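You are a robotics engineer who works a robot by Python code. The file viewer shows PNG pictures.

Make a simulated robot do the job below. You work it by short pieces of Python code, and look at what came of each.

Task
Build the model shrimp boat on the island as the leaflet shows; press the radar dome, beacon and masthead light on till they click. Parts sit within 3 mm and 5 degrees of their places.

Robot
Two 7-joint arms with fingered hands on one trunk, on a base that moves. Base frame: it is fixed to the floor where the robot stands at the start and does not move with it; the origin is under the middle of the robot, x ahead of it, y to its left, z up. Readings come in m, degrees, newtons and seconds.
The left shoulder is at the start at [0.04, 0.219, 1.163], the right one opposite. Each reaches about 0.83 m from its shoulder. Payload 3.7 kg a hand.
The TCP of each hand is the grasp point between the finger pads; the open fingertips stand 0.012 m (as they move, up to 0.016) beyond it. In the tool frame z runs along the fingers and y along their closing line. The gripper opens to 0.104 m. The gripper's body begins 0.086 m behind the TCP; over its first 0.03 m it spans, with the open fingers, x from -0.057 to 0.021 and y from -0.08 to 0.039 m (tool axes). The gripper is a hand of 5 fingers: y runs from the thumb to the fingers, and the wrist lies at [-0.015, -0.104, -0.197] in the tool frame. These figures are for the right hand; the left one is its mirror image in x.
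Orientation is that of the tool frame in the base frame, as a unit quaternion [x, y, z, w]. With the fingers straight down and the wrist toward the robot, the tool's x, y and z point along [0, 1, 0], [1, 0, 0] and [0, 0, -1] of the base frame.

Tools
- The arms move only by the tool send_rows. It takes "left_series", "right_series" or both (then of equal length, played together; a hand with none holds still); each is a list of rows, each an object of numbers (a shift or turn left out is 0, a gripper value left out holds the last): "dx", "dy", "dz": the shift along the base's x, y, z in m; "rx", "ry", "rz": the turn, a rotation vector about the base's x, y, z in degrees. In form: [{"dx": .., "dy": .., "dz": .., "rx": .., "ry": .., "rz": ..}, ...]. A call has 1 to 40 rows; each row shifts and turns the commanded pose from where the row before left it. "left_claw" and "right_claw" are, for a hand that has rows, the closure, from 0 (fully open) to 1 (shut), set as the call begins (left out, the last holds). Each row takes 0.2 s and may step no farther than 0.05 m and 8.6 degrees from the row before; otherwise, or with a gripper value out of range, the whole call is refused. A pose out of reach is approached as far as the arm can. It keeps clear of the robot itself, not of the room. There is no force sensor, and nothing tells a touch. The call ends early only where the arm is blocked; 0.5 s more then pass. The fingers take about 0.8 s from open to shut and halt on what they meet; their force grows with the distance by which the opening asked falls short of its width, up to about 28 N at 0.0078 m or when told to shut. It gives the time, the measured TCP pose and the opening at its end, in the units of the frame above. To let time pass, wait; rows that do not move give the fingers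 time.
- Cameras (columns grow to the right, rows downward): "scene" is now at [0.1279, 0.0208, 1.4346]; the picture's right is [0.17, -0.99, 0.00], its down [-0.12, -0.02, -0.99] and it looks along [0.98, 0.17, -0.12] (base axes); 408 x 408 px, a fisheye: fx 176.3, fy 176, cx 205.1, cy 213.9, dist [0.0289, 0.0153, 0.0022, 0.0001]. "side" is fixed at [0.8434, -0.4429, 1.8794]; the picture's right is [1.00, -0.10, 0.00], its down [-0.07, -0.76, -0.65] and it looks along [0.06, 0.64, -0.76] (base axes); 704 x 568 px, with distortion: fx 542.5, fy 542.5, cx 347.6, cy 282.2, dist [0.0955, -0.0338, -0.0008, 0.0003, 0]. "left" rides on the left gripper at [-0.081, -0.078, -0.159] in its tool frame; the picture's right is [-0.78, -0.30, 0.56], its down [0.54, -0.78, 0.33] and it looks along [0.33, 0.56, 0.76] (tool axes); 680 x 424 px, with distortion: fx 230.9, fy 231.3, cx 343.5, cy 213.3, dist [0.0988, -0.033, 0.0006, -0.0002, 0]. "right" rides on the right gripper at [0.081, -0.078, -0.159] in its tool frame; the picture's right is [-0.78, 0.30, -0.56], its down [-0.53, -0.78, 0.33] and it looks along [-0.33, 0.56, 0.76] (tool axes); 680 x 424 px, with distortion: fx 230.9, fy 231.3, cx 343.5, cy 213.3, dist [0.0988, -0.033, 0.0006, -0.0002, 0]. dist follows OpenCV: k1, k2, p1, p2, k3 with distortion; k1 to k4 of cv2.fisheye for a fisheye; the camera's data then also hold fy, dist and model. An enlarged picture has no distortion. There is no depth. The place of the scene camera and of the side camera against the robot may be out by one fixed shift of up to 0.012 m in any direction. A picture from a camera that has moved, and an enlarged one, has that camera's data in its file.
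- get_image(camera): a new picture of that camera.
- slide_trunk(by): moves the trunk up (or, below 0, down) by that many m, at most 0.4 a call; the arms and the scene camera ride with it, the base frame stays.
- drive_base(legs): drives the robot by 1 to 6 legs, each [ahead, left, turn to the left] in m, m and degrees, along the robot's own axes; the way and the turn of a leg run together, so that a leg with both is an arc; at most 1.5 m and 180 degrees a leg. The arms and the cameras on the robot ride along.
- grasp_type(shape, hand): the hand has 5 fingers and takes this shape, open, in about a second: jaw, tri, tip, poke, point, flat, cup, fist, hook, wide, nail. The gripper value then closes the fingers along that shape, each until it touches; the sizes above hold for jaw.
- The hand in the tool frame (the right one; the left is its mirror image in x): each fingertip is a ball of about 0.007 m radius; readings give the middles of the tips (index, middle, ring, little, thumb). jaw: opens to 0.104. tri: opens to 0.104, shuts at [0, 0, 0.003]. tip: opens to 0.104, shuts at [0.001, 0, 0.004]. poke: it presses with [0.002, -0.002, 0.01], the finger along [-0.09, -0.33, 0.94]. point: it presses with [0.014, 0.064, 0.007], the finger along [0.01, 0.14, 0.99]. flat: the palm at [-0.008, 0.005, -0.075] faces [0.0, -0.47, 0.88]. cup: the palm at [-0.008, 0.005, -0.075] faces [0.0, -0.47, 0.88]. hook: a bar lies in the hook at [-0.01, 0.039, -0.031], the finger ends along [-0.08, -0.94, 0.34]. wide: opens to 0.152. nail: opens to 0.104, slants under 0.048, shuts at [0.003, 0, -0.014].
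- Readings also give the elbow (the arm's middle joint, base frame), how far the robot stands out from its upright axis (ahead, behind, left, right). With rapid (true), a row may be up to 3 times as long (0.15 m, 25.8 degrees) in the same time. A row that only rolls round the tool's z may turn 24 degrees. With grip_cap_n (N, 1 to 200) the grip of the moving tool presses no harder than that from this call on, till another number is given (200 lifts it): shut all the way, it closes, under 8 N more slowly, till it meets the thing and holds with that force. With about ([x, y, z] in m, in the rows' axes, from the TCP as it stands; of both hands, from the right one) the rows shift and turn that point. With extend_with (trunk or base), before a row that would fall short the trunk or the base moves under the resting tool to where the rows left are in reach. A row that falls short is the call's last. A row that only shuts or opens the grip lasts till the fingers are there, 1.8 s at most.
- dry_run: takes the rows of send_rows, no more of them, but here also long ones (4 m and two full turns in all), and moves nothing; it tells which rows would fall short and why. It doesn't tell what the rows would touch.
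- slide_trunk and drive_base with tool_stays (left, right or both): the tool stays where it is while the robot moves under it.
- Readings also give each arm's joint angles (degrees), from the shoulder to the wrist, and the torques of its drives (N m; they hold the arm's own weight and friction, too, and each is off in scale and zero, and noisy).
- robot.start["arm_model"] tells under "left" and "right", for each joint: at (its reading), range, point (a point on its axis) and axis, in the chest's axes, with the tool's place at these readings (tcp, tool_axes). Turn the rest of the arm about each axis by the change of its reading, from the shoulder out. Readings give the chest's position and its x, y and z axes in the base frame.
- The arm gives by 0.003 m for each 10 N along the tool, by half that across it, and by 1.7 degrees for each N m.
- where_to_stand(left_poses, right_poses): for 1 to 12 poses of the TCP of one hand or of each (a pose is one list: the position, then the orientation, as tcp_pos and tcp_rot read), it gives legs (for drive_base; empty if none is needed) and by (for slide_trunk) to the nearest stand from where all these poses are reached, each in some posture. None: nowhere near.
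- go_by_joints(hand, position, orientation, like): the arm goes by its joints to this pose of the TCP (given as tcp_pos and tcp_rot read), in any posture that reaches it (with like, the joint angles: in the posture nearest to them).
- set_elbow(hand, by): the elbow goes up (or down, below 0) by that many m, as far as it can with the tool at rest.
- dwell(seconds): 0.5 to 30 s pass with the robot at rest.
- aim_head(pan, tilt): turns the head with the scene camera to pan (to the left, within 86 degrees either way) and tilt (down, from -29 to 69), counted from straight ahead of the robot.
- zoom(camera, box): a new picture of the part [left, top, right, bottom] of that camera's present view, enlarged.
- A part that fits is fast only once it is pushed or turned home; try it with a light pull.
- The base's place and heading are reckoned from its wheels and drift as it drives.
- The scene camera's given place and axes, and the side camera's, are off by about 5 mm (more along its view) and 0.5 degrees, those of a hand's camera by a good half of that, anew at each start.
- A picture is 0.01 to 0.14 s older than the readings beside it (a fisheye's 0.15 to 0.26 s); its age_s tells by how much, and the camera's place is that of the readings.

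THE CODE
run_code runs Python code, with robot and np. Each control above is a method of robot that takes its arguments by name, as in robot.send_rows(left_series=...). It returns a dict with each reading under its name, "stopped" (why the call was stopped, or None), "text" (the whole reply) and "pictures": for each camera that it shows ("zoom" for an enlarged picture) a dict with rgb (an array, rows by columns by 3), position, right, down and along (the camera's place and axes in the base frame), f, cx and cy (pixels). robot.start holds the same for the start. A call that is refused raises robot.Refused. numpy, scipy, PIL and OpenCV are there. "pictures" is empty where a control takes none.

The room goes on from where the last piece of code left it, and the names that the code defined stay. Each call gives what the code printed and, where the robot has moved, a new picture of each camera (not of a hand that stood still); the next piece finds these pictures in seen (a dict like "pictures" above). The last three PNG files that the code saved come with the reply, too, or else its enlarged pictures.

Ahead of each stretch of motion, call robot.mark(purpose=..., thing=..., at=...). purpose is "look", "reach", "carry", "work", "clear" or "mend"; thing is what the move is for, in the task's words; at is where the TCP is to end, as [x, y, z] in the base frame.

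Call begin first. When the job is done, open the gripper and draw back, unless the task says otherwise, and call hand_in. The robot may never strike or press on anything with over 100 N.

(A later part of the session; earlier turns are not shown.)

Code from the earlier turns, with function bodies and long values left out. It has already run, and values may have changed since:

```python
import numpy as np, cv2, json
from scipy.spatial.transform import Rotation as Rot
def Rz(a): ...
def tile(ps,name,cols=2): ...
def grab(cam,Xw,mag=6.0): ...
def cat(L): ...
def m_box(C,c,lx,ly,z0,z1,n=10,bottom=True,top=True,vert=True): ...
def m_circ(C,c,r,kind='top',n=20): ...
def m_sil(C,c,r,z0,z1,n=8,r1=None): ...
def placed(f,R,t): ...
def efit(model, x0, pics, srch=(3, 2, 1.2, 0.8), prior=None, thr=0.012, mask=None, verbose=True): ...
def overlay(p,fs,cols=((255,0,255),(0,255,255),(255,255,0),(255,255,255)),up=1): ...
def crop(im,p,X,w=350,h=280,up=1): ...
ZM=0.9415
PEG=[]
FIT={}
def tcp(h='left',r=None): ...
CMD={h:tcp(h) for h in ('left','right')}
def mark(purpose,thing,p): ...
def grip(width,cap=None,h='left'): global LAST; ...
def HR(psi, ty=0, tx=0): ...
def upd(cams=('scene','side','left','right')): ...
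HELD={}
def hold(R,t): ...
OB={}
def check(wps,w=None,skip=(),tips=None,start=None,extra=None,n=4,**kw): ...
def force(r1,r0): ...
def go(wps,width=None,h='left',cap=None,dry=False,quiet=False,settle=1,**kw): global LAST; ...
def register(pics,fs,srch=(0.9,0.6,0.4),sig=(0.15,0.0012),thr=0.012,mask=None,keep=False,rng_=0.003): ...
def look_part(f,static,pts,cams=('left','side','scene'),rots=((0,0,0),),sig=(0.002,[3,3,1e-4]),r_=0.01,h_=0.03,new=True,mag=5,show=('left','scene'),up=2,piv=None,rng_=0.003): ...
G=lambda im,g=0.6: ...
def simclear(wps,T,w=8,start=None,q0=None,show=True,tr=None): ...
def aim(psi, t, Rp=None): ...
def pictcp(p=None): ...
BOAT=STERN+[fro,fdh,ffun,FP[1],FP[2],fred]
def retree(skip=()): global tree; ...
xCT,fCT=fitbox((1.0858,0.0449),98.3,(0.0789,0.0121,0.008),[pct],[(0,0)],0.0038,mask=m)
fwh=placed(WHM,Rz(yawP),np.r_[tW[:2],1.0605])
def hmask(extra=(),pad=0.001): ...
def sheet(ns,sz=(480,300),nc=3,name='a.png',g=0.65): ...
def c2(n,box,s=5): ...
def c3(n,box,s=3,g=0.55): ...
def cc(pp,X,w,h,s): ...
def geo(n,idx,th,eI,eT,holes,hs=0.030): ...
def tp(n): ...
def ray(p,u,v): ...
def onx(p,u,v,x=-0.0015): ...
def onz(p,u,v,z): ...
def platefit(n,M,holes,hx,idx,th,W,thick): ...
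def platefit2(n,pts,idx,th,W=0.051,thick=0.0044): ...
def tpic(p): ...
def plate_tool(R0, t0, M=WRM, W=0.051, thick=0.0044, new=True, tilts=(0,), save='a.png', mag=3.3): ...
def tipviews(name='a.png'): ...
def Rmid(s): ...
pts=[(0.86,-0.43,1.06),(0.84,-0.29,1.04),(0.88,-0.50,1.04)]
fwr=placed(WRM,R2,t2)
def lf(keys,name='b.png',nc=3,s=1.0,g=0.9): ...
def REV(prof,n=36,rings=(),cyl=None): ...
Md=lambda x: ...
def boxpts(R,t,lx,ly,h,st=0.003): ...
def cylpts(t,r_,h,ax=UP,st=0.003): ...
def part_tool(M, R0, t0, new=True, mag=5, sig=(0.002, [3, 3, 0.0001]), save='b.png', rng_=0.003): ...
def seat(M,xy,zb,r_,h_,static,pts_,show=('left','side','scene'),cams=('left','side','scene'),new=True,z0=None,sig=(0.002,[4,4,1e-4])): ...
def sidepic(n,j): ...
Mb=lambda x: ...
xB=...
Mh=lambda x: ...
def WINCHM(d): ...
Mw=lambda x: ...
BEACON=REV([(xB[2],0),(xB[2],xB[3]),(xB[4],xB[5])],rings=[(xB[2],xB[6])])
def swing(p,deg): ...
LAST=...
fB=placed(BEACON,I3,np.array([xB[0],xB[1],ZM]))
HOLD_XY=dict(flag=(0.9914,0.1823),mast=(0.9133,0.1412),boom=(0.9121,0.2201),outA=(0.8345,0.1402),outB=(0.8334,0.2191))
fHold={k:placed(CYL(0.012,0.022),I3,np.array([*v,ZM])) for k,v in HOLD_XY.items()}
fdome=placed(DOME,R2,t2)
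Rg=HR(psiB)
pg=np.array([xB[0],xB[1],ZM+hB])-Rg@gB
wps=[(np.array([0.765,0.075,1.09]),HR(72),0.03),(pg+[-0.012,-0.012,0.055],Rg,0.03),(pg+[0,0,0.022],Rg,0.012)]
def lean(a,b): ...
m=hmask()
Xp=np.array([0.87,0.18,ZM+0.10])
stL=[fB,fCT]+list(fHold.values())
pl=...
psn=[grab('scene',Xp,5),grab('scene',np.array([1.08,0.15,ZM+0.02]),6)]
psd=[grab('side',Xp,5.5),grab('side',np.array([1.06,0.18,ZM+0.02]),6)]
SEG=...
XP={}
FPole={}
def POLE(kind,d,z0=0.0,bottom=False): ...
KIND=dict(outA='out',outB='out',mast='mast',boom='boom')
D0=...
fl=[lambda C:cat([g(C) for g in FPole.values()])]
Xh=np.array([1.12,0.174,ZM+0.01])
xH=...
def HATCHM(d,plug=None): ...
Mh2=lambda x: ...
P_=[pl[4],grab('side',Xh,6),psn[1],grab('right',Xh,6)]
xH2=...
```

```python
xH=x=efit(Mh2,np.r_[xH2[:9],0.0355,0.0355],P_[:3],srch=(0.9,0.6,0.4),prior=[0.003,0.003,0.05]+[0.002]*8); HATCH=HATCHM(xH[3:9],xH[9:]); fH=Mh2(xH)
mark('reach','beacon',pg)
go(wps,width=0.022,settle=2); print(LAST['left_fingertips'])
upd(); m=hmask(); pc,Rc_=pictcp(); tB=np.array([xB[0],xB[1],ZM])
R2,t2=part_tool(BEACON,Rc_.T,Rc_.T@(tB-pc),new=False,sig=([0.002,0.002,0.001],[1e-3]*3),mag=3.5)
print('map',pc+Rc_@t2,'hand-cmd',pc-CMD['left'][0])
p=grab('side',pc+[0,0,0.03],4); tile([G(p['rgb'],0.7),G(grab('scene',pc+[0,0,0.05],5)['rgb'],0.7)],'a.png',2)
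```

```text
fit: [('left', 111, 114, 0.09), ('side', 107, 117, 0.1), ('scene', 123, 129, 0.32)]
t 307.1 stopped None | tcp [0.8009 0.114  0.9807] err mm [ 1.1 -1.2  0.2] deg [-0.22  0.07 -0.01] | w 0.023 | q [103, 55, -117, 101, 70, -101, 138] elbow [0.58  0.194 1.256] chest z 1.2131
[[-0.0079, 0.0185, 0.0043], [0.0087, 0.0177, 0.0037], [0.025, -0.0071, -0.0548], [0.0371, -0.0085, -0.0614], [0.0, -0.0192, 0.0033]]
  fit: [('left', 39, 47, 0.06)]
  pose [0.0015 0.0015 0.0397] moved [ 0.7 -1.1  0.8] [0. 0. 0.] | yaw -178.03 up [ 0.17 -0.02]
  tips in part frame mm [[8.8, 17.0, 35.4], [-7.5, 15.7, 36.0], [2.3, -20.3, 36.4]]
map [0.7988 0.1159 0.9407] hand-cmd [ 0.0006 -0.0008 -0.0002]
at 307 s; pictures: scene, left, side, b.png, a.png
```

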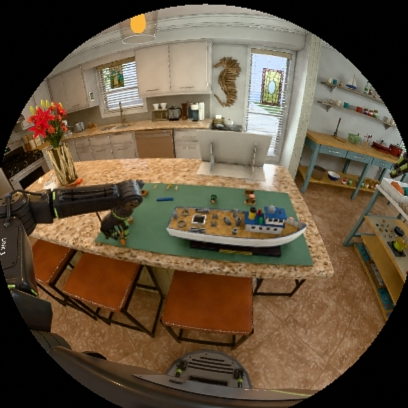

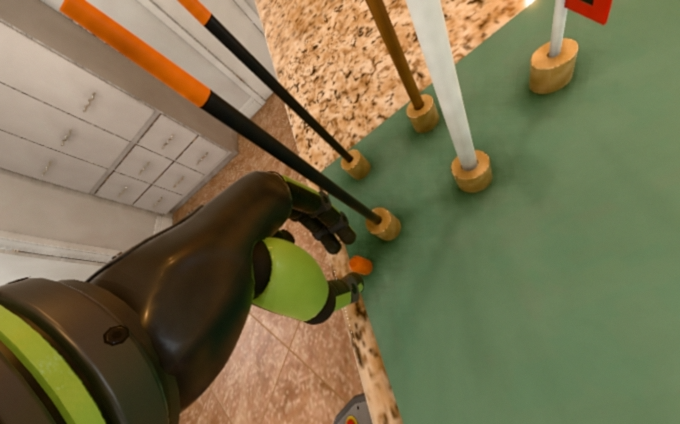

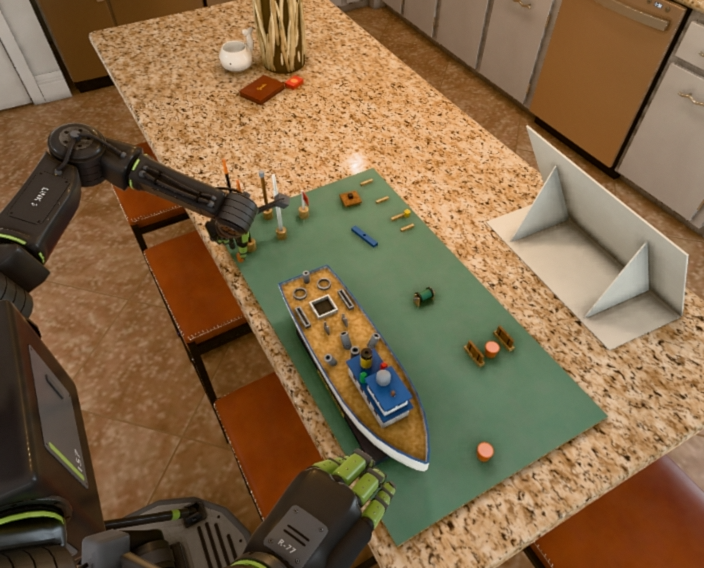

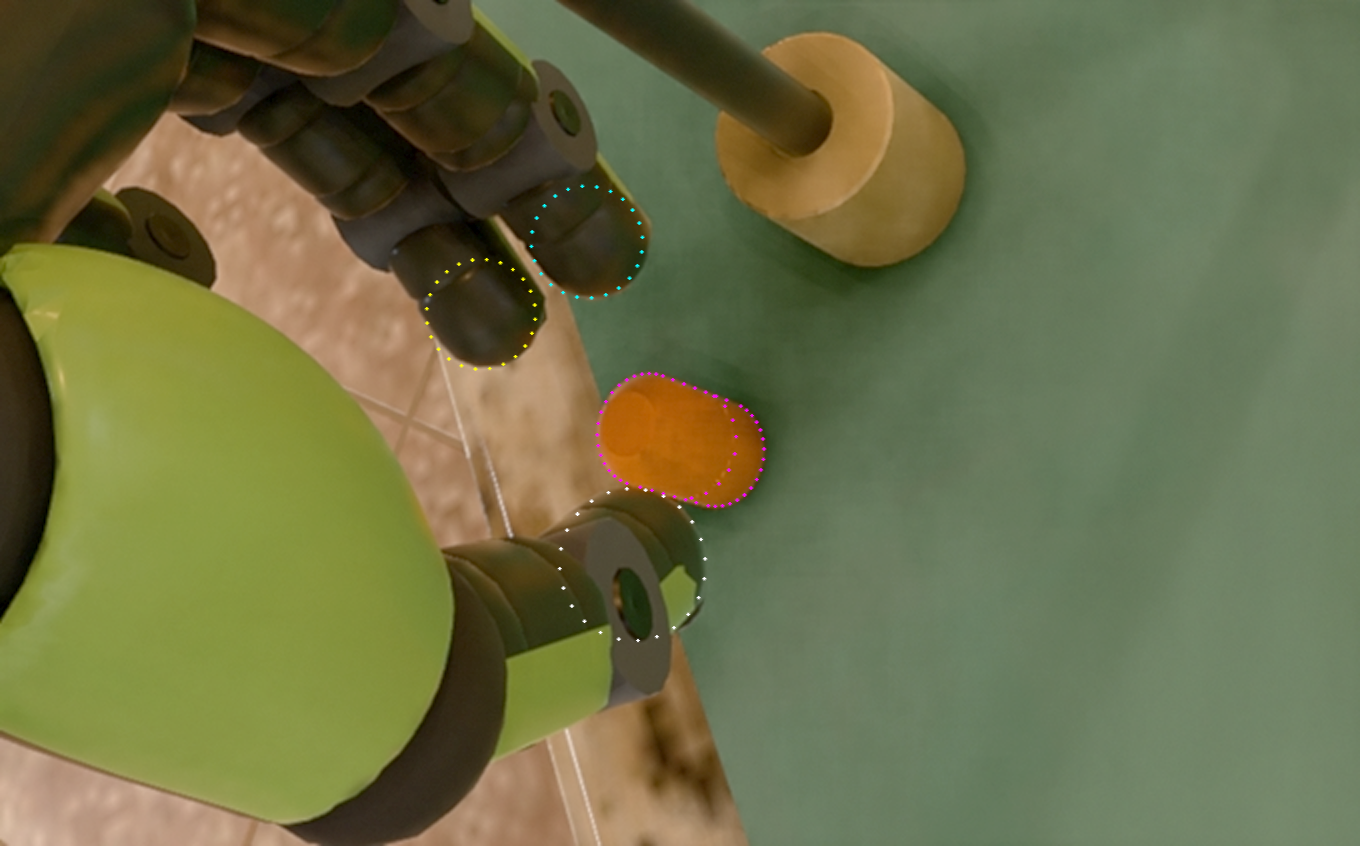

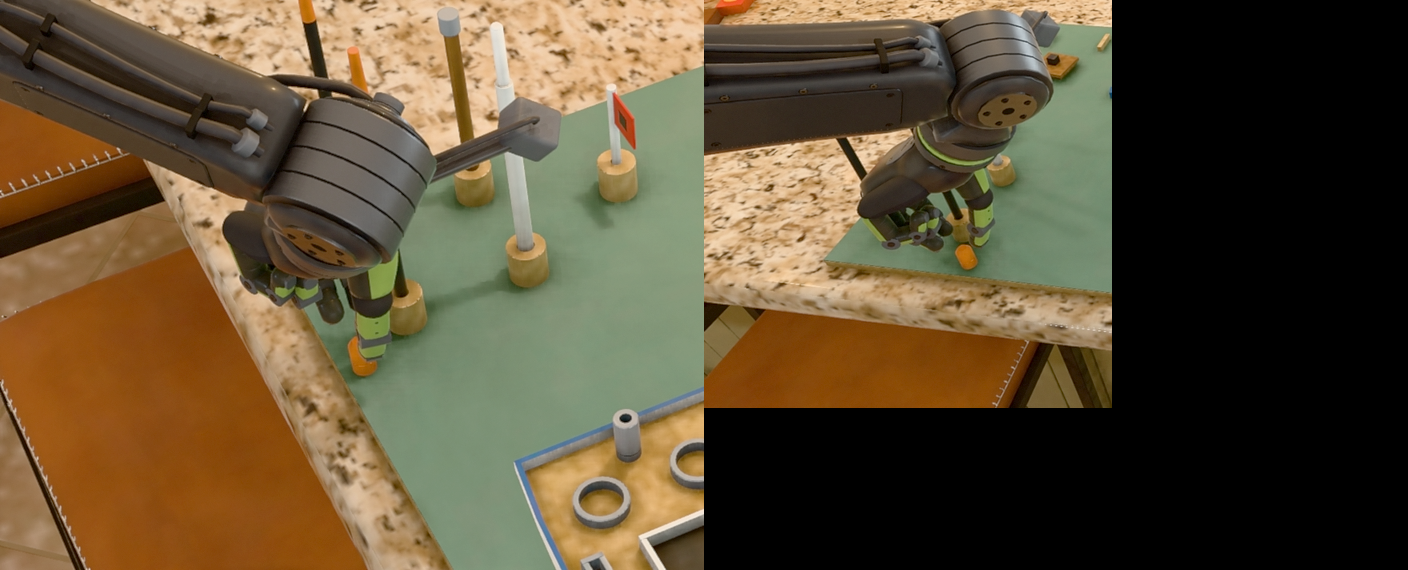

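```python
pg=CMD['left'][0]+Rg@np.array([0.0010,-0.0003,0.0228])
go([(pg,Rg,0.007)],settle=1); grip(0.002,cap=3)
R2,t2=part_tool(BEACON,R2,t2-[0.001,-0.0003,0.0228],sig=([0.002,0.002,0.001],[2,2,1e-3]))
```

```text
t 308.7 stopped None | tcp [0.7982 0.1132 0.9568] err mm [-0.6 -1.7 -0.9] deg [-0.12 -0.05 -0.01] | w 0.023 | q [100, 55, -117, 101, 68, -99, 140] elbow [0.58  0.191 1.245] chest z 1.2131
t 310.0 stopped None | tcp [0.7982 0.1131 0.9568] err mm [-0.7 -1.8 -0.9] deg [-0.12 -0.05 -0.01] | w 0.0091 | q [100, 55, -117, 101, 68, -99, 140] elbow [0.58  0.191 1.245] chest z 1.2131
tips [[-0.0095, 0.0108, 0.0041], [0.0089, 0.0091, 0.0038], [0.0254, -0.0074, -0.0587], [0.0359, -0.0081, -0.0632], [0.0, -0.0115, 0.0034]]
  fit: [('left', 26, 26, 0.03)]
  pose [-0.0006  0.0011  0.0171] moved [-1.1 -0.7  0.3] [ 0.66 -1.78  0.  ] | yaw -178.04 up [1.94 0.64]
  tips in part frame mm [[8.9, 9.7, 12.9], [-9.1, 7.4, 13.8], [0.3, -12.5, 13.7]]
at 310 s; pictures: scene, left, side, b.png
```

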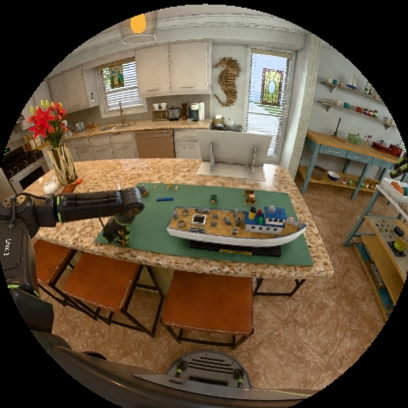

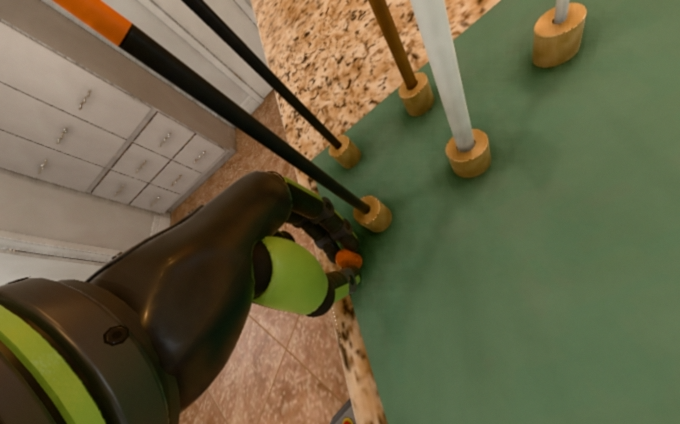

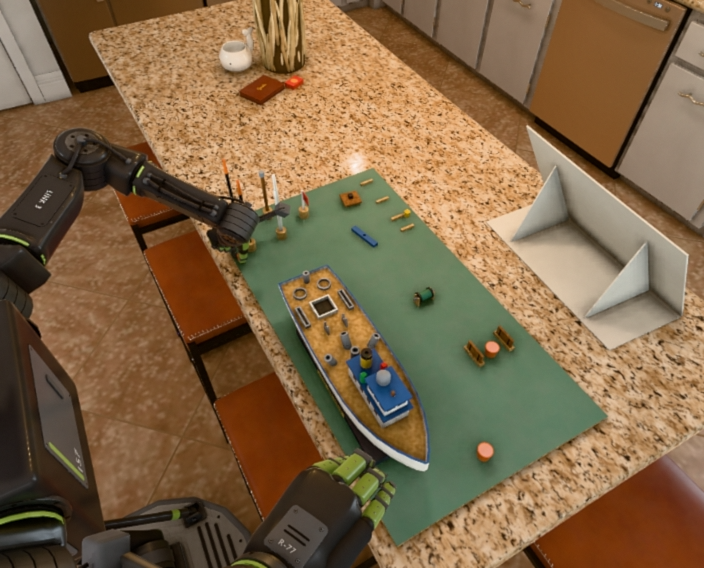

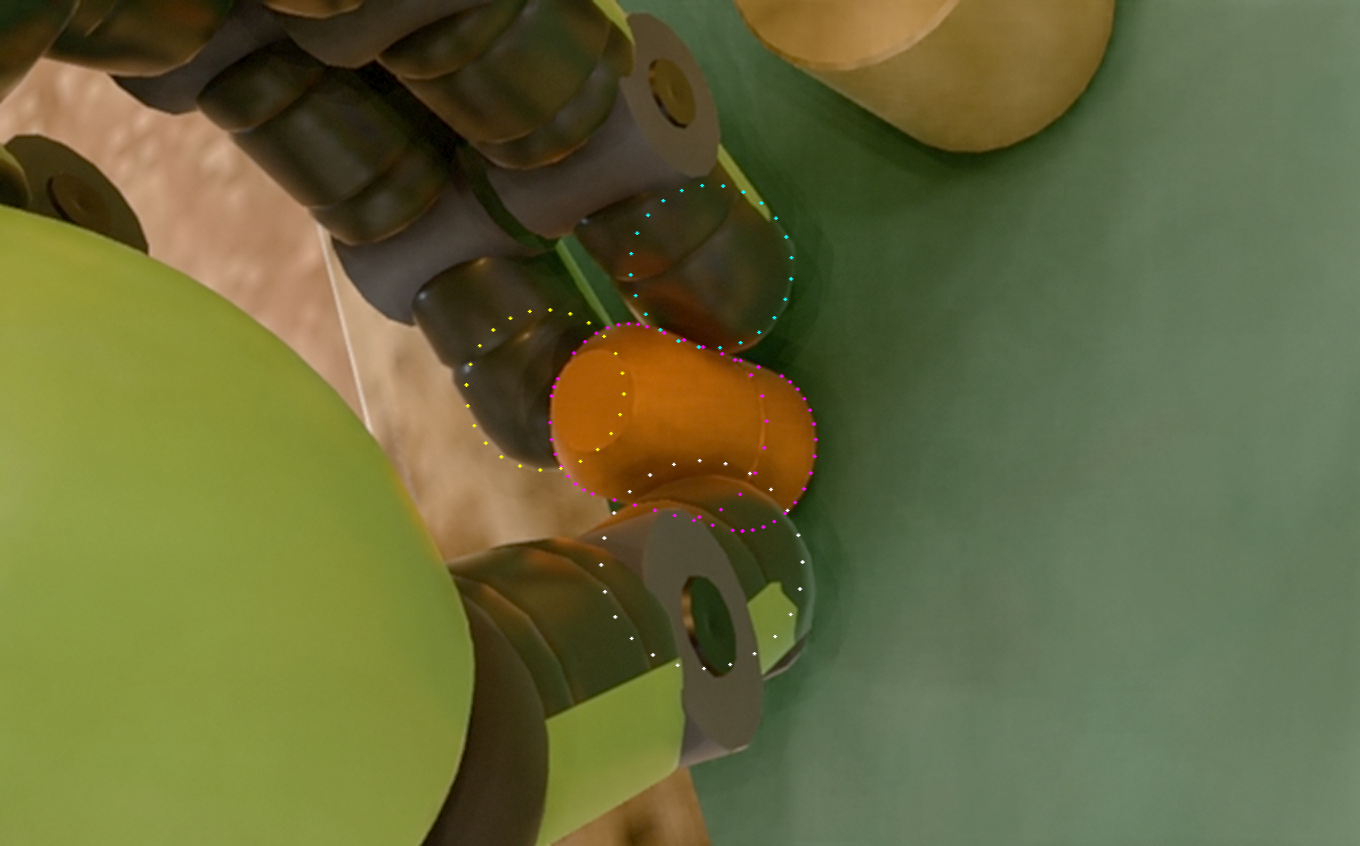

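```python
HELD['R']=Rg.T.copy(); HELD['t']=np.array([-0.0003,0.0012,0.0170]); psiP=-15
ph,Rh=aim(psiP,[PEG[2][0],PEG[2][1],1.1008+0.005]); p0=CMD['left'][0]
wps=[(p0+[-0.003,-0.003,0.02],Rg,0.01),(p0+[-0.015,-0.04,0.09],HR(80),0.04),(np.array([0.82,-0.15,1.14]),HR(35),0.045),(np.array([0.865,-0.37,1.16]),HR(-8),0.045),(ph+[0,0,0.016],Rh,0.025),(ph,Rh,0.008)]
T=np.array(LAST['left_fingertips']); ex=[((0,0,0.01),(0,0,-0.002),0.007)]
del OB['beacon']; retree()
check(wps,tips=T,extra=ex,n=6); simclear(wps,T,w=7.5); print(tcp('right')[0])
if go(wps,dry=True):
    mark('carry','beacon',ph); go(wps,settle=2); print(LAST['left_fingertips'])
    stat=BOAT+[fwh,fwr,fdome]
    R2,t2=look_part(BEACON,stat,pts,r_=0.007,h_=0.024,show=('left','side','scene','right'),cams=('left','side','scene','right'))
    print('beacon - peg mm',(1000*(t2-np.array(PEG[2][:3]))).round(1))
```

```text
clearances mm (pose/70,capsule): [('peg3', 5, 69, 18), ('dome', 8, 69, 3), ('outA', 9, 0, 1), ('outA_rod', 11, 0, 13), ('wr', 15, 69, 18), ('wh', 20, 69, 18)]
22 rows (hand,caps,forearm,table,joint): [(9, 1, 80, 102, 15), (12, 1, 83, 109, 15), (15, 13, 92, 124, 13), (20, 0, 115, 151, 11), (32, 0, 146, 183, 9), (57, 0, 173, 204, 10), (73, 11, 194, 219, 10), (59, 11, 211, 234, 11), (61, 1, 224, 249, 13), (76, 1, 235, 264, 14), (89, 3, 243, 277, 16), (88, 1, 246, 284, 19), (89, 1, 247, 288, 22), (70, 1, 242, 291, 26), (51, 1, 234, 294, 29), (44, 1, 227, 298, 31), (34, 1, 219, 298, 26), (27, 3, 207, 291, 23), (18, 3, 195, 281, 21), (13, 3, 186, 272, 20), (9, 3, 180, 266, 20), (8, 3, 179, 264, 20)]
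  end q [108, -2, -96, 71, 76, -71, 65] elbow [ 0.679 -0.091  1.318] wrist [ 0.779 -0.367  1.32 ]
[ 0.6684 -0.5915  1.3229]
22 every row is in reach
t 315.7 stopped None | tcp [ 0.878  -0.4116  1.1212] err mm [ 1.9 -3.2 -1.6] deg [0.13 0.52 0.28] | w 0.0059 | q [106, -4, -94, 69, 74, -73, 64] elbow [ 0.681 -0.094  1.306] chest z 1.2154
[[-0.0092, 0.0097, 0.0038], [0.0075, 0.0086, 0.0043], [0.0255, -0.007, -0.0595], [0.0356, -0.0071, -0.0656], [0.0, -0.0115, 0.0034]]
  reg ('left', 97) inl 549/704 things seemed off by [-0.7 -1.5  0.2] rot [-0.15  0.03 -0.18]
  reg ('scene', 97) inl 1157/1347 things seemed off by [-1.2 -0.7  0.6] rot [-0.12  0.05 -0.05]
  reg ('right', 97) inl 1746/2029 things seemed off by [-2.1 -1.4 -0.8] rot [-0.03  0.39 -0.05]
  fit: [('left', 19, 21, 0.15), ('side', 23, 23, 0.06), ('scene', 11, 12, 0.18), ('right', 24, 26, 0.1)]
  pose [ 0.8782 -0.411   1.1055] moved [ 1.  -2.1 -0.3] [-1.02  0.4  -0.  ] | yaw -107.00 up [0.4  1.02]
beacon - peg mm [ 1.  -2.1  4.7]
at 316 s; pictures: scene, left, side, a.png
```

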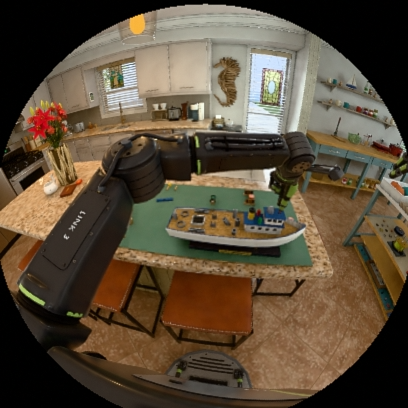

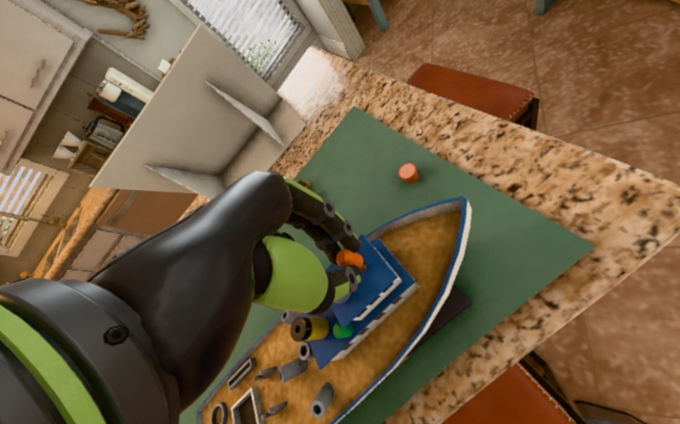

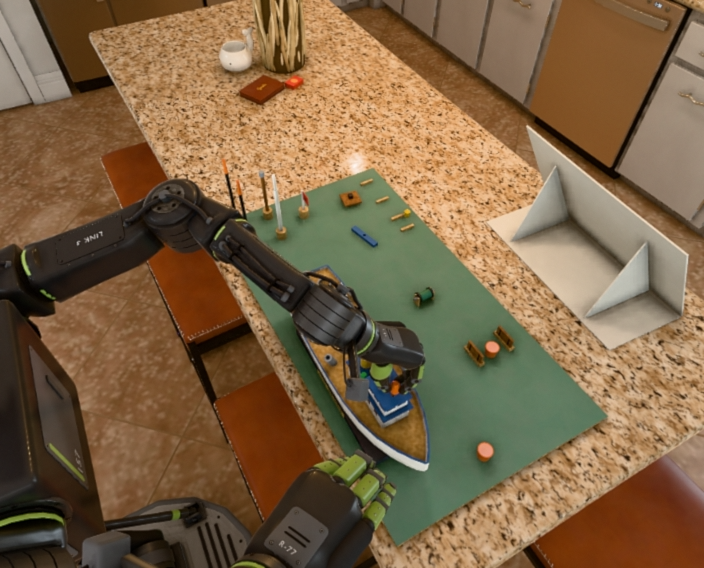

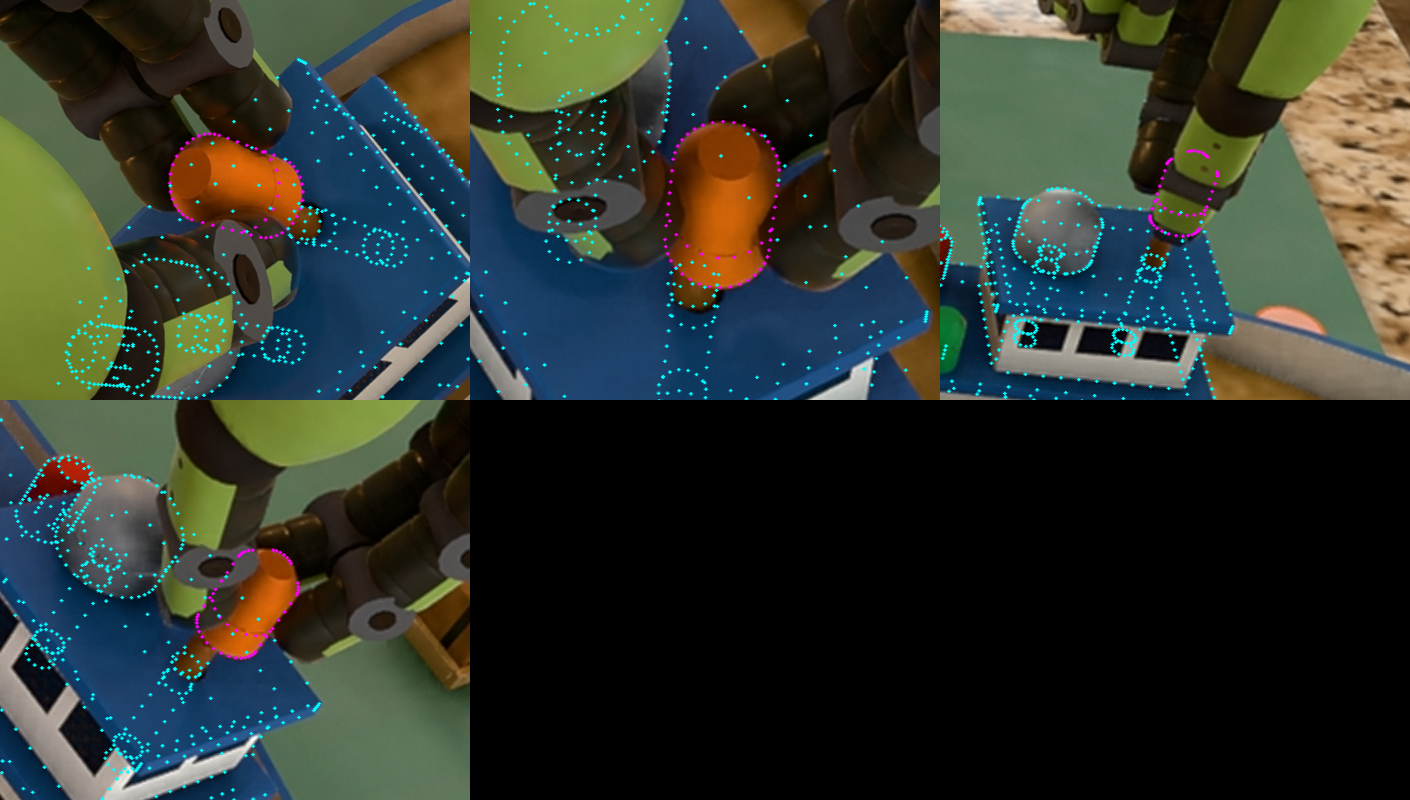

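```python
hold(R2,t2)
ph,Rh=aim(psiP,[PEG[2][0],PEG[2][1],1.1008+0.0018])
go([(ph,Rh,0.003)],settle=2,w=2)
R2,t2=look_part(BEACON,stat,pts,r_=0.007,h_=0.024,show=('left','side','right'),cams=('left','side','scene','right'))
e=t2-np.array(PEG[2][:3]); print('beacon - peg mm',(1000*e).round(1))
if np.hypot(e[0],e[1])<1.3e-3:
    hold(R2,t2); r_h=LAST
    ph,Rh=aim(psiP,[PEG[2][0],PEG[2][1],1.1008+0.0006])
    go([(ph,Rh,0.002),(ph+[0,0,-0.0085],Rh,0.002)],settle=2,w=2); force(LAST,r_h); print(LAST['left_fingertips'])
    R2,t2=seat(BEACON,PEG[2],1.0922,0.007,0.024,stat,pts,show=('left','side','right'),cams=('left','side','scene','right'),z0=1.093)
```

```text
t 316.6 stopped None | tcp [ 0.8752 -0.4085  1.1188] err mm [ 0.3 -1.9 -1.1] deg [-0.13  0.3  -0.13] | w 0.0059 | q [106, -4, -95, 70, 74, -73, 64] elbow [ 0.68  -0.094  1.307] chest z 1.2154
  reg ('left', 98) inl 484/616 things seemed off by [-0.9 -0.8  0.6] rot [-0.08  0.15 -0.19]
  reg ('scene', 98) inl 1130/1332 things seemed off by [-1.2 -0.6  0.5] rot [-0.11  0.06 -0.06]
  reg ('right', 98) inl 1708/1956 things seemed off by [-2.1 -1.4 -0.9] rot [-0.05  0.37 -0.06]
  fit: [('left', 19, 20, 0.11), ('side', 19, 21, 0.07), ('scene', 7, 7, 0.14), ('right', 21, 21, 0.12)]
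  pose [ 0.8768 -0.408   1.1031] moved [-0.4  0.9  0.5] [-0.41  0.57  0.  ] | yaw -107.00 up [0.57 0.41]
beacon - peg mm [-0.4  0.9  2.2]
t 318.7 stopped None | tcp [ 0.875  -0.4096  1.1094] err mm [-0.1 -2.  -0.3] deg [ 0.06  0.29 -0.29] | w 0.0059 | q [103, -4, -92, 70, 70, -75, 64] elbow [ 0.686 -0.097  1.292] chest z 1.2161
  dtorque [ 0.33 -0.59 -0.19  0.44 -0.15  0.21  0.04] force on hand ~ [ 0.4  0.7 -0.2]
[[-0.0092, 0.0097, 0.0038], [0.0091, 0.0078, 0.0041], [0.0255, -0.007, -0.0595], [0.0356, -0.0071, -0.0656], [-0.0005, -0.013, 0.0027]]
  reg ('left', 99) inl 455/598 things seemed off by [ 0.3 -0.6 -0.2] rot [ 0.11  0.22 -0.02]
  reg ('scene', 99) inl 1101/1305 things seemed off by [-1.1 -0.5  0.5] rot [-0.11  0.05 -0.06]
  reg ('right', 99) inl 1646/1928 things seemed off by [-2.  -1.3 -1. ] rot [-0.04  0.34 -0.05]
  fit: [('left', 16, 20, 0.09), ('side', 13, 21, 0.16), ('scene', 2, 3, 0.42), ('right', 22, 24, 0.07)]
  pose [ 0.8777 -0.4091  1.0927] moved [ 0.6 -0.2 -0.3] [-0.58  0.85  0.  ] | yaw -0.00 up [0.85 0.58]
  part - place mm [ 0.6 -0.2  0.5] tilt [0.8 0.6] in tool [-0.7  0.7 18.3] hand-cmd [ 1.8 -1.1  1.3]
at 319 s; pictures: scene, left, side, a.png
```

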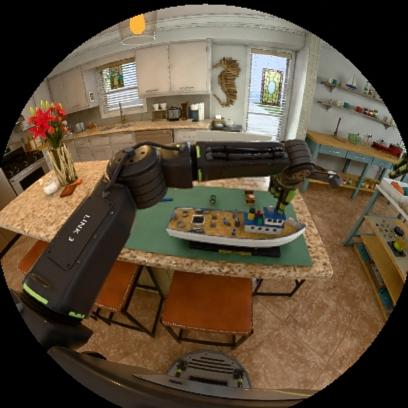

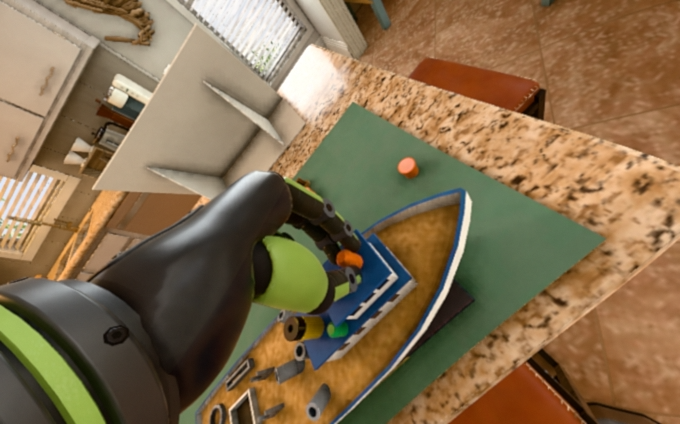

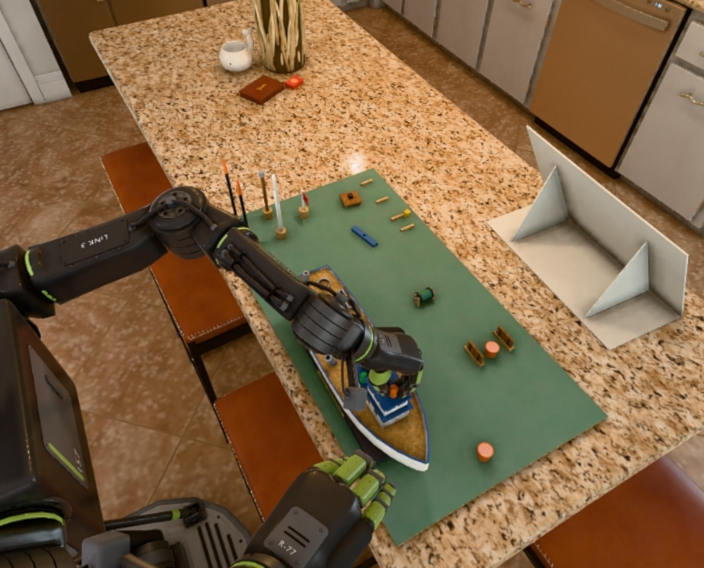

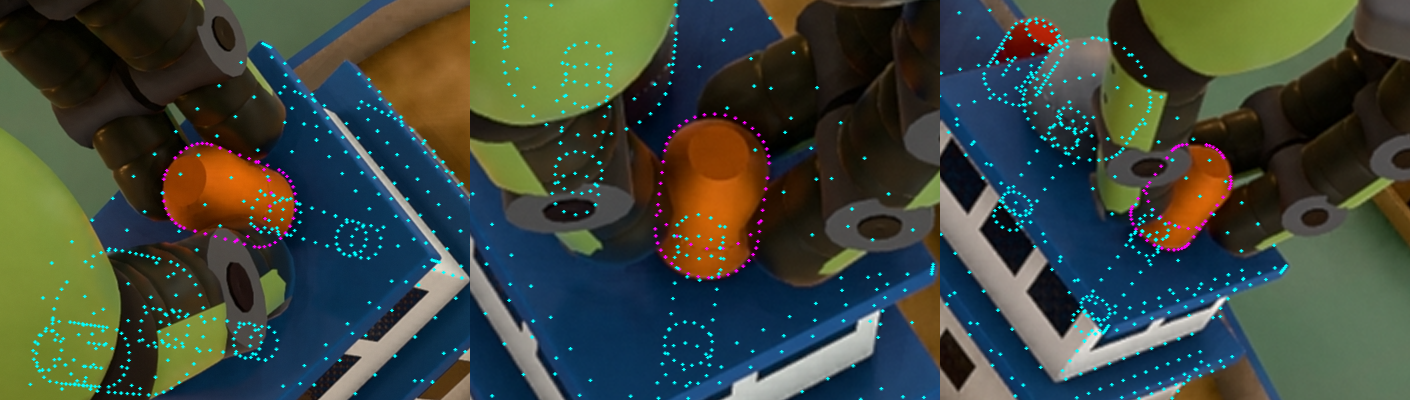

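```python
Rg=HR(psiP); pgB=CMD['left'][0].copy(); RgB=CMD['left'][1].copy()
pp_=CMD['left'][0]+Rg@np.array([-0.0005,-0.0024,-0.0158])
mark('work','beacon',pp_)
grip(0.018)
go([(CMD['left'][0]+[0,0,0.010],Rg,0.006),(pp_,Rg,0.006)],settle=0)
grip(0.0,cap=25)
R2,t2=seat(BEACON,PEG[2],1.0922,0.007,0.024,stat,pts,show=('left','side','right'),cams=('left','side','scene','right'),z0=1.093,sig=(0.002,[6,6,1e-4]))
pc,Rc_=pictcp(); print('top in tool',(1000*Rc_.T@(t2+R2@[0,0,0.0232]-pc)).round(1))
```

```text
t 320.0 stopped None | tcp [ 0.8752 -0.4098  1.1093] err mm [ 0.1 -2.2 -0.4] deg [ 0.06  0.29 -0.29] | w 0.0183 | q [103, -4, -92, 70, 70, -75, 64] elbow [ 0.686 -0.097  1.292] chest z 1.2161
tips [[-0.0087, 0.0165, 0.0044], [0.0082, 0.0162, 0.0043], [0.0254, -0.0063, -0.0557], [0.037, -0.0061, -0.063], [0.0, -0.0171, 0.0031]]
t 321.3 stopped None | tcp [ 0.8717 -0.409   1.1259] err mm [-0.9 -1.5  0.4] deg [0.16 0.01 0.03] | w 0.0183 | q [104, -3, -90, 70, 71, -76, 63] elbow [ 0.682 -0.093  1.298] chest z 1.2161
t 322.6 stopped None | tcp [ 0.8717 -0.409   1.1256] err mm [-0.9 -1.5  0.1] deg [0.26 0.06 0.03] | w 0.0 | q [104, -3, -90, 70, 71, -76, 63] elbow [ 0.682 -0.093  1.298] chest z 1.2161
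tips [[-0.0085, 0.0034, 0.0028], [0.0083, 0.0011, 0.003], [0.0251, -0.0073, -0.0573], [0.0361, -0.0077, -0.0643], [-0.0007, -0.0034, 0.0006]]
  reg ('left', 100) inl 565/703 things seemed off by [-1.8 -0.4  0.4] rot [-0.16  0.05 -0.23]
  reg ('scene', 100) inl 1123/1315 things seemed off by [-1.2 -0.6  0.5] rot [-0.1   0.06 -0.05]
  reg ('right', 100) inl 1750/2001 things seemed off by [-2.2 -1.4 -0.8] rot [-0.06  0.38 -0.07]
  fit: [('left', 23, 23, 0.09), ('side', 19, 20, 0.08), ('scene', 34, 36, 0.18), ('right', 33, 34, 0.1)]
  pose [ 0.8769 -0.4092  1.093 ] moved [-0.3 -0.2  0. ] [-0.77  1.18 -0.  ] | yaw -0.01 up [1.18 0.77]
  part - place mm [-0.3 -0.2  0.8] tilt [1.2 0.8] in tool [-0.6  2.9 32.7] hand-cmd [ 1.5 -0.6  0.2]
top in tool [-0.   3.3  9.5]
at 323 s; pictures: scene, left, side, a.png
```

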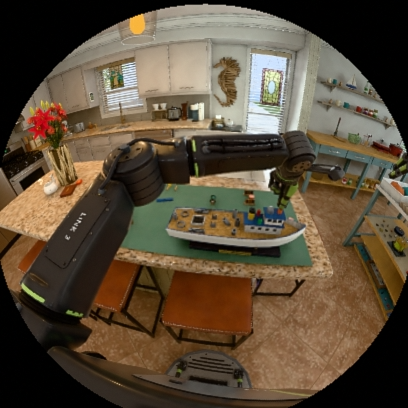

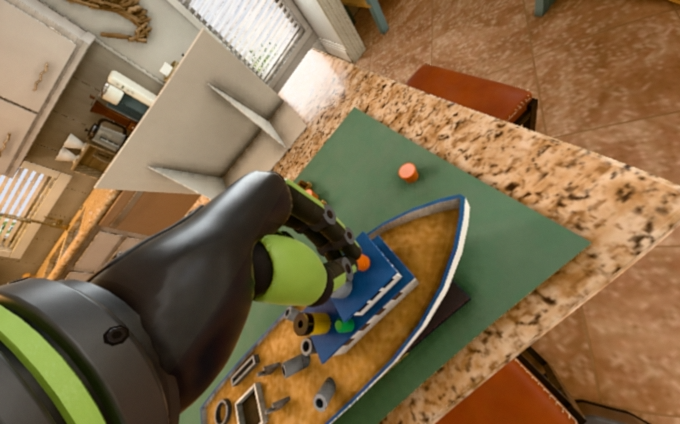

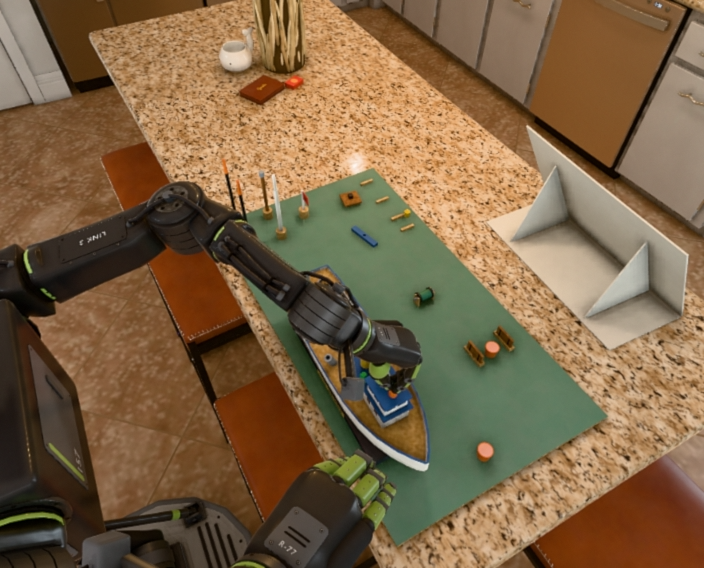

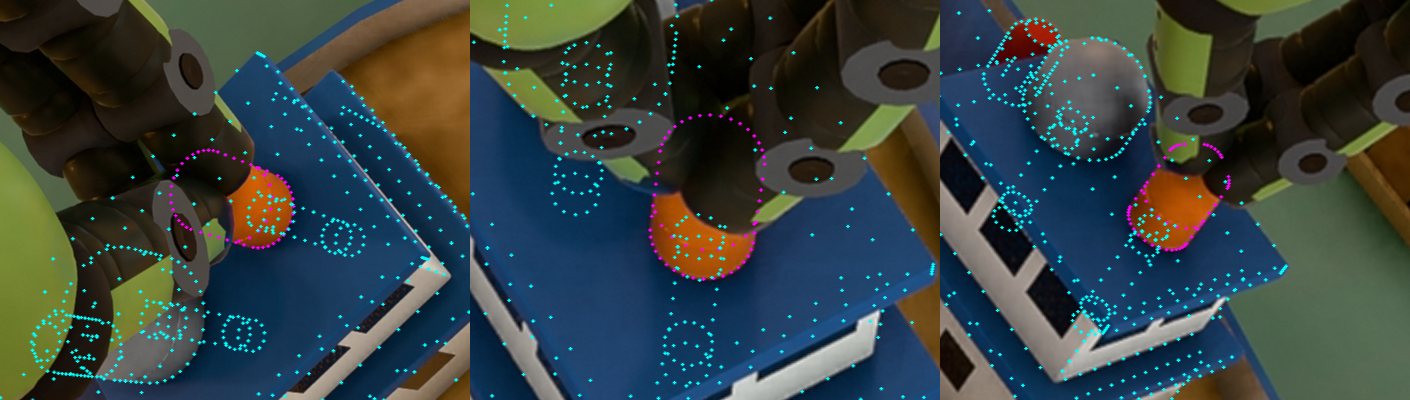

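```python
r_h=LAST; p1=CMD['left'][0]+Rg@np.array([-0.0002,0.0024,0.0]); pe=p1+[0,0,-0.0115]
X=np.array([PEG[2][0],PEG[2][1],1.095]); pside0=grab('side',X)
mark('work','beacon',pe)
go([(p1,Rg,0.002),(pe,Rg,0.0025)],settle=2); force(LAST,r_h); print(LAST['left_fingertips'])
R2,t2=seat(BEACON,PEG[2],1.0922,0.007,0.024,stat,pts,show=('left','side','right'),cams=('left','side','scene','right'),z0=1.092); pside1=grab('side',X)
fseat=placed(lambda C:m_circ(C,(0,0,0),0.0068,'front',24),np.eye(3),np.array([PEG[2][0],PEG[2][1],1.0922]))
tile([G(crop(overlay(p,[fseat],up=3),p,X,480,400,3),0.6) for p in (pside0,pside1)],'b.png',2)
```

```text
t 325.0 stopped None | tcp [ 0.8751 -0.4105  1.1236] err mm [ 0.2 -2.2  9.6] deg [-0.23 -0.22 -0.13] | w 0.0 | q [103, -3, -90, 70, 70, -75, 63] elbow [ 0.683 -0.095  1.297] chest z 1.2166
  dtorque [-7.54 -1.56 -5.17  0.81  1.09 -0.63 -0.13] force on hand ~ [-1.6  1.3 15.7]
[[-0.0098, 0.0049, 0.0048], [0.009, -0.0004, 0.003], [0.0245, -0.0072, -0.0591], [0.0359, -0.0077, -0.0652], [-0.0009, -0.0028, 0.0019]]
  reg ('left', 101) inl 626/777 things seemed off by [-1.  -1.1  1.2] rot [-0.26 -0.   -0.2 ]
  reg ('scene', 101) inl 1142/1330 things seemed off by [-0.9 -0.7  0.4] rot [-0.11  0.04 -0.05]
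  reg ('right', 101) inl 1764/2029 things seemed off by [-2.2 -2.3 -0.7] rot [-0.07  0.39 -0.07]
  fit: [('left', 26, 27, 0.05), ('side', 20, 21, 0.08), ('scene', 37, 39, 0.13), ('right', 34, 35, 0.14)]
  pose [ 0.8767 -0.4091  1.0919] moved [-0.5 -0.1 -0.1] [-0.66  0.43 -0.  ] | yaw -0.00 up [0.43 0.66]
  part - place mm [-0.5 -0.1 -0.3] tilt [0.4 0.7] in tool [-0.7  0.2 31.1] hand-cmd [ 1.4 -0.1  9. ]
at 325 s; pictures: scene, side, a.png, b.png
```

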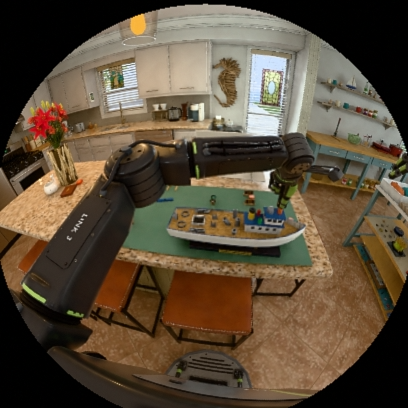

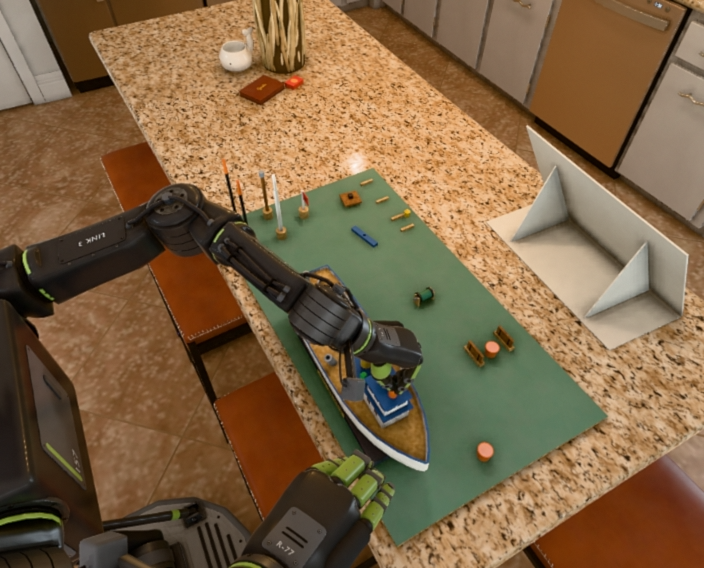

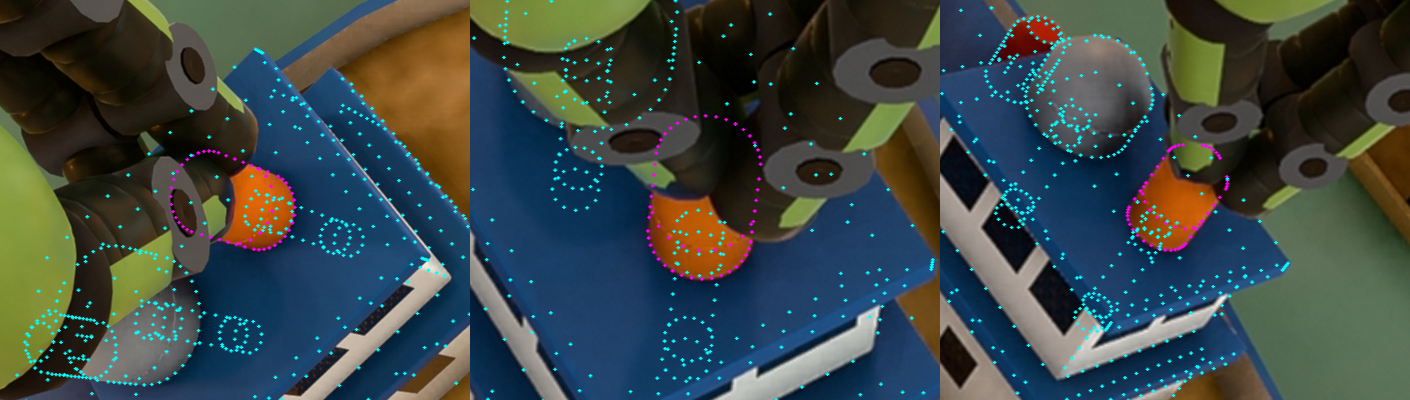

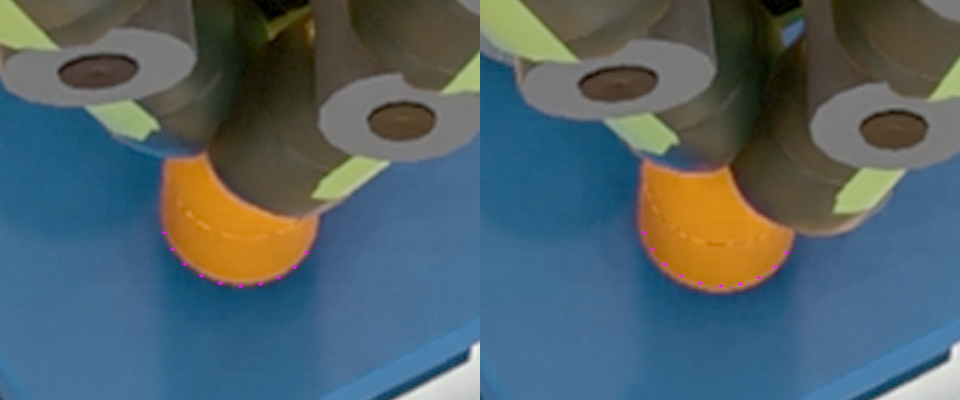

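```python
pgB2=pgB+[-0.0004,0.0002,-0.0006]
mark('work','beacon',pgB2)
go([(np.array([pgB2[0],pgB2[1],p1[2]+0.0015]),Rg,0.006)],settle=0)
go([(np.array([pgB2[0],pgB2[1],p1[2]-0.001]),Rg,0.001),(pgB2,Rg,0.006)],width=0.020,settle=1)
grip(0.002,cap=3); r_h=LAST
R2,t2=seat(BEACON,PEG[2],1.0922,0.007,0.024,stat,pts,show=('left','side','right'),cams=('left','side','scene','right')); pside0=grab('side',X)
go([(pgB2+[0,0,0.003],Rg,0.001)],settle=2); force(LAST,r_h); print(LAST['left_fingertips'])
R2,t2=seat(BEACON,PEG[2],1.0922,0.007,0.024,stat,pts,show=('left','side','right'),cams=('left','side','scene','right')); pside1=grab('side',X)
tile([G(crop(overlay(p,[fseat],up=3),p,X,480,400,3),0.6) for p in (pside0,pside1)],'b.png',2)
```

```text
t 326.3 stopped None | tcp [ 0.8747 -0.4097  1.1282] err mm [ 0.  -2.3  1.2] deg [ 0.26  0.06 -0.13] | w 0.0 | q [104, -3, -90, 70, 71, -76, 63] elbow [ 0.684 -0.093  1.298] chest z 1.2165
t 328.8 stopped None | tcp [ 0.8745 -0.4103  1.1102] err mm [-0.2 -2.9  1.1] deg [ 0.16  0.01 -0.13] | w 0.021 | q [102, -3, -91, 70, 69, -75, 64] elbow [ 0.687 -0.092  1.289] chest z 1.2165
t 330.1 stopped None | tcp [ 0.8742 -0.4105  1.1106] err mm [-0.5 -3.1  1.5] deg [ 0.26  0.06 -0.13] | w 0.006 | q [102, -3, -91, 70, 69, -75, 64] elbow [ 0.686 -0.093  1.288] chest z 1.2165
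tips [[-0.0089, 0.0101, 0.0033], [0.0094, 0.0092, 0.0051], [0.0253, -0.0065, -0.0565], [0.0359, -0.0074, -0.063], [0.0, -0.0128, 0.0026]]
  reg ('left', 102) inl 475/574 things seemed off by [-1.3 -1.3  0.7] rot [ 0.17  0.22 -0.05]
  reg ('scene', 102) inl 1087/1297 things seemed off by [-1.1 -0.5  0.5] rot [-0.12  0.08 -0.05]
  reg ('right', 102) inl 1663/1928 things seemed off by [-3.2 -1.1 -1.6] rot [-0.08  0.39 -0.03]
  fit: [('left', 5, 8, 0.29), ('side', 20, 22, 0.04), ('scene', 7, 13, 0.67), ('right', 23, 23, 0.05)]
  pose [ 0.8767 -0.4095  1.0921] moved [-0.4 -0.5 -0.1] [-1.26  0.27  0.  ] | yaw -0.00 up [0.27 1.26]
  part - place mm [-0.4 -0.5 -0.1] tilt [0.3 1.3] in tool [-1.4  0.4 18.5] hand-cmd [ 2.  -0.6  1.5]
t 331.7 stopped None | tcp [ 0.8741 -0.4098  1.112 ] err mm [-0.6 -2.4 -0.1] deg [ 0.26  0.06 -0.13] | w 0.005 | q [102, -3, -91, 70, 69, -75, 64] elbow [ 0.686 -0.096  1.291] chest z 1.2162
  dtorque [ 1.63 -0.51  1.58 -0.44 -0.25  0.3  -0.02] force on hand ~ [-0.6  1.8 -3.3]
[[-0.0083, 0.0102, 0.0051], [0.0094, 0.0092, 0.0051], [0.0252, -0.0069, -0.0608], [0.0366, -0.0071, -0.0665], [0.0, -0.0128, 0.0026]]
  reg ('left', 103) inl 490/587 things seemed off by [-0.5 -0.8  0.1] rot [ 0.2   0.13 -0.09]
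  reg ('scene', 103) inl 1106/1303 things seemed off by [-1.1 -0.6  0.6] rot [-0.1   0.06 -0.05]
  reg ('right', 103) inl 1643/1922 things seemed off by [-3.  -1.1 -1.7] rot [-0.05  0.39 -0.04]
  fit: [('left', 3, 9, 0.31), ('side', 19, 20, 0.03), ('scene', 8, 14, 0.56), ('right', 24, 25, 0.07)]
  pose [ 0.8767 -0.4094  1.092 ] moved [-0.5 -0.5 -0.2] [-1.69  1.17 -0.  ] | yaw -0.02 up [1.17 1.69]
  part - place mm [-0.5 -0.5 -0.2] tilt [1.2 1.7] in tool [-1.4  0.7 20.2] hand-cmd [ 1.6 -0.5  0. ]
at 332 s; pictures: scene, left, side, a.png, b.png
```

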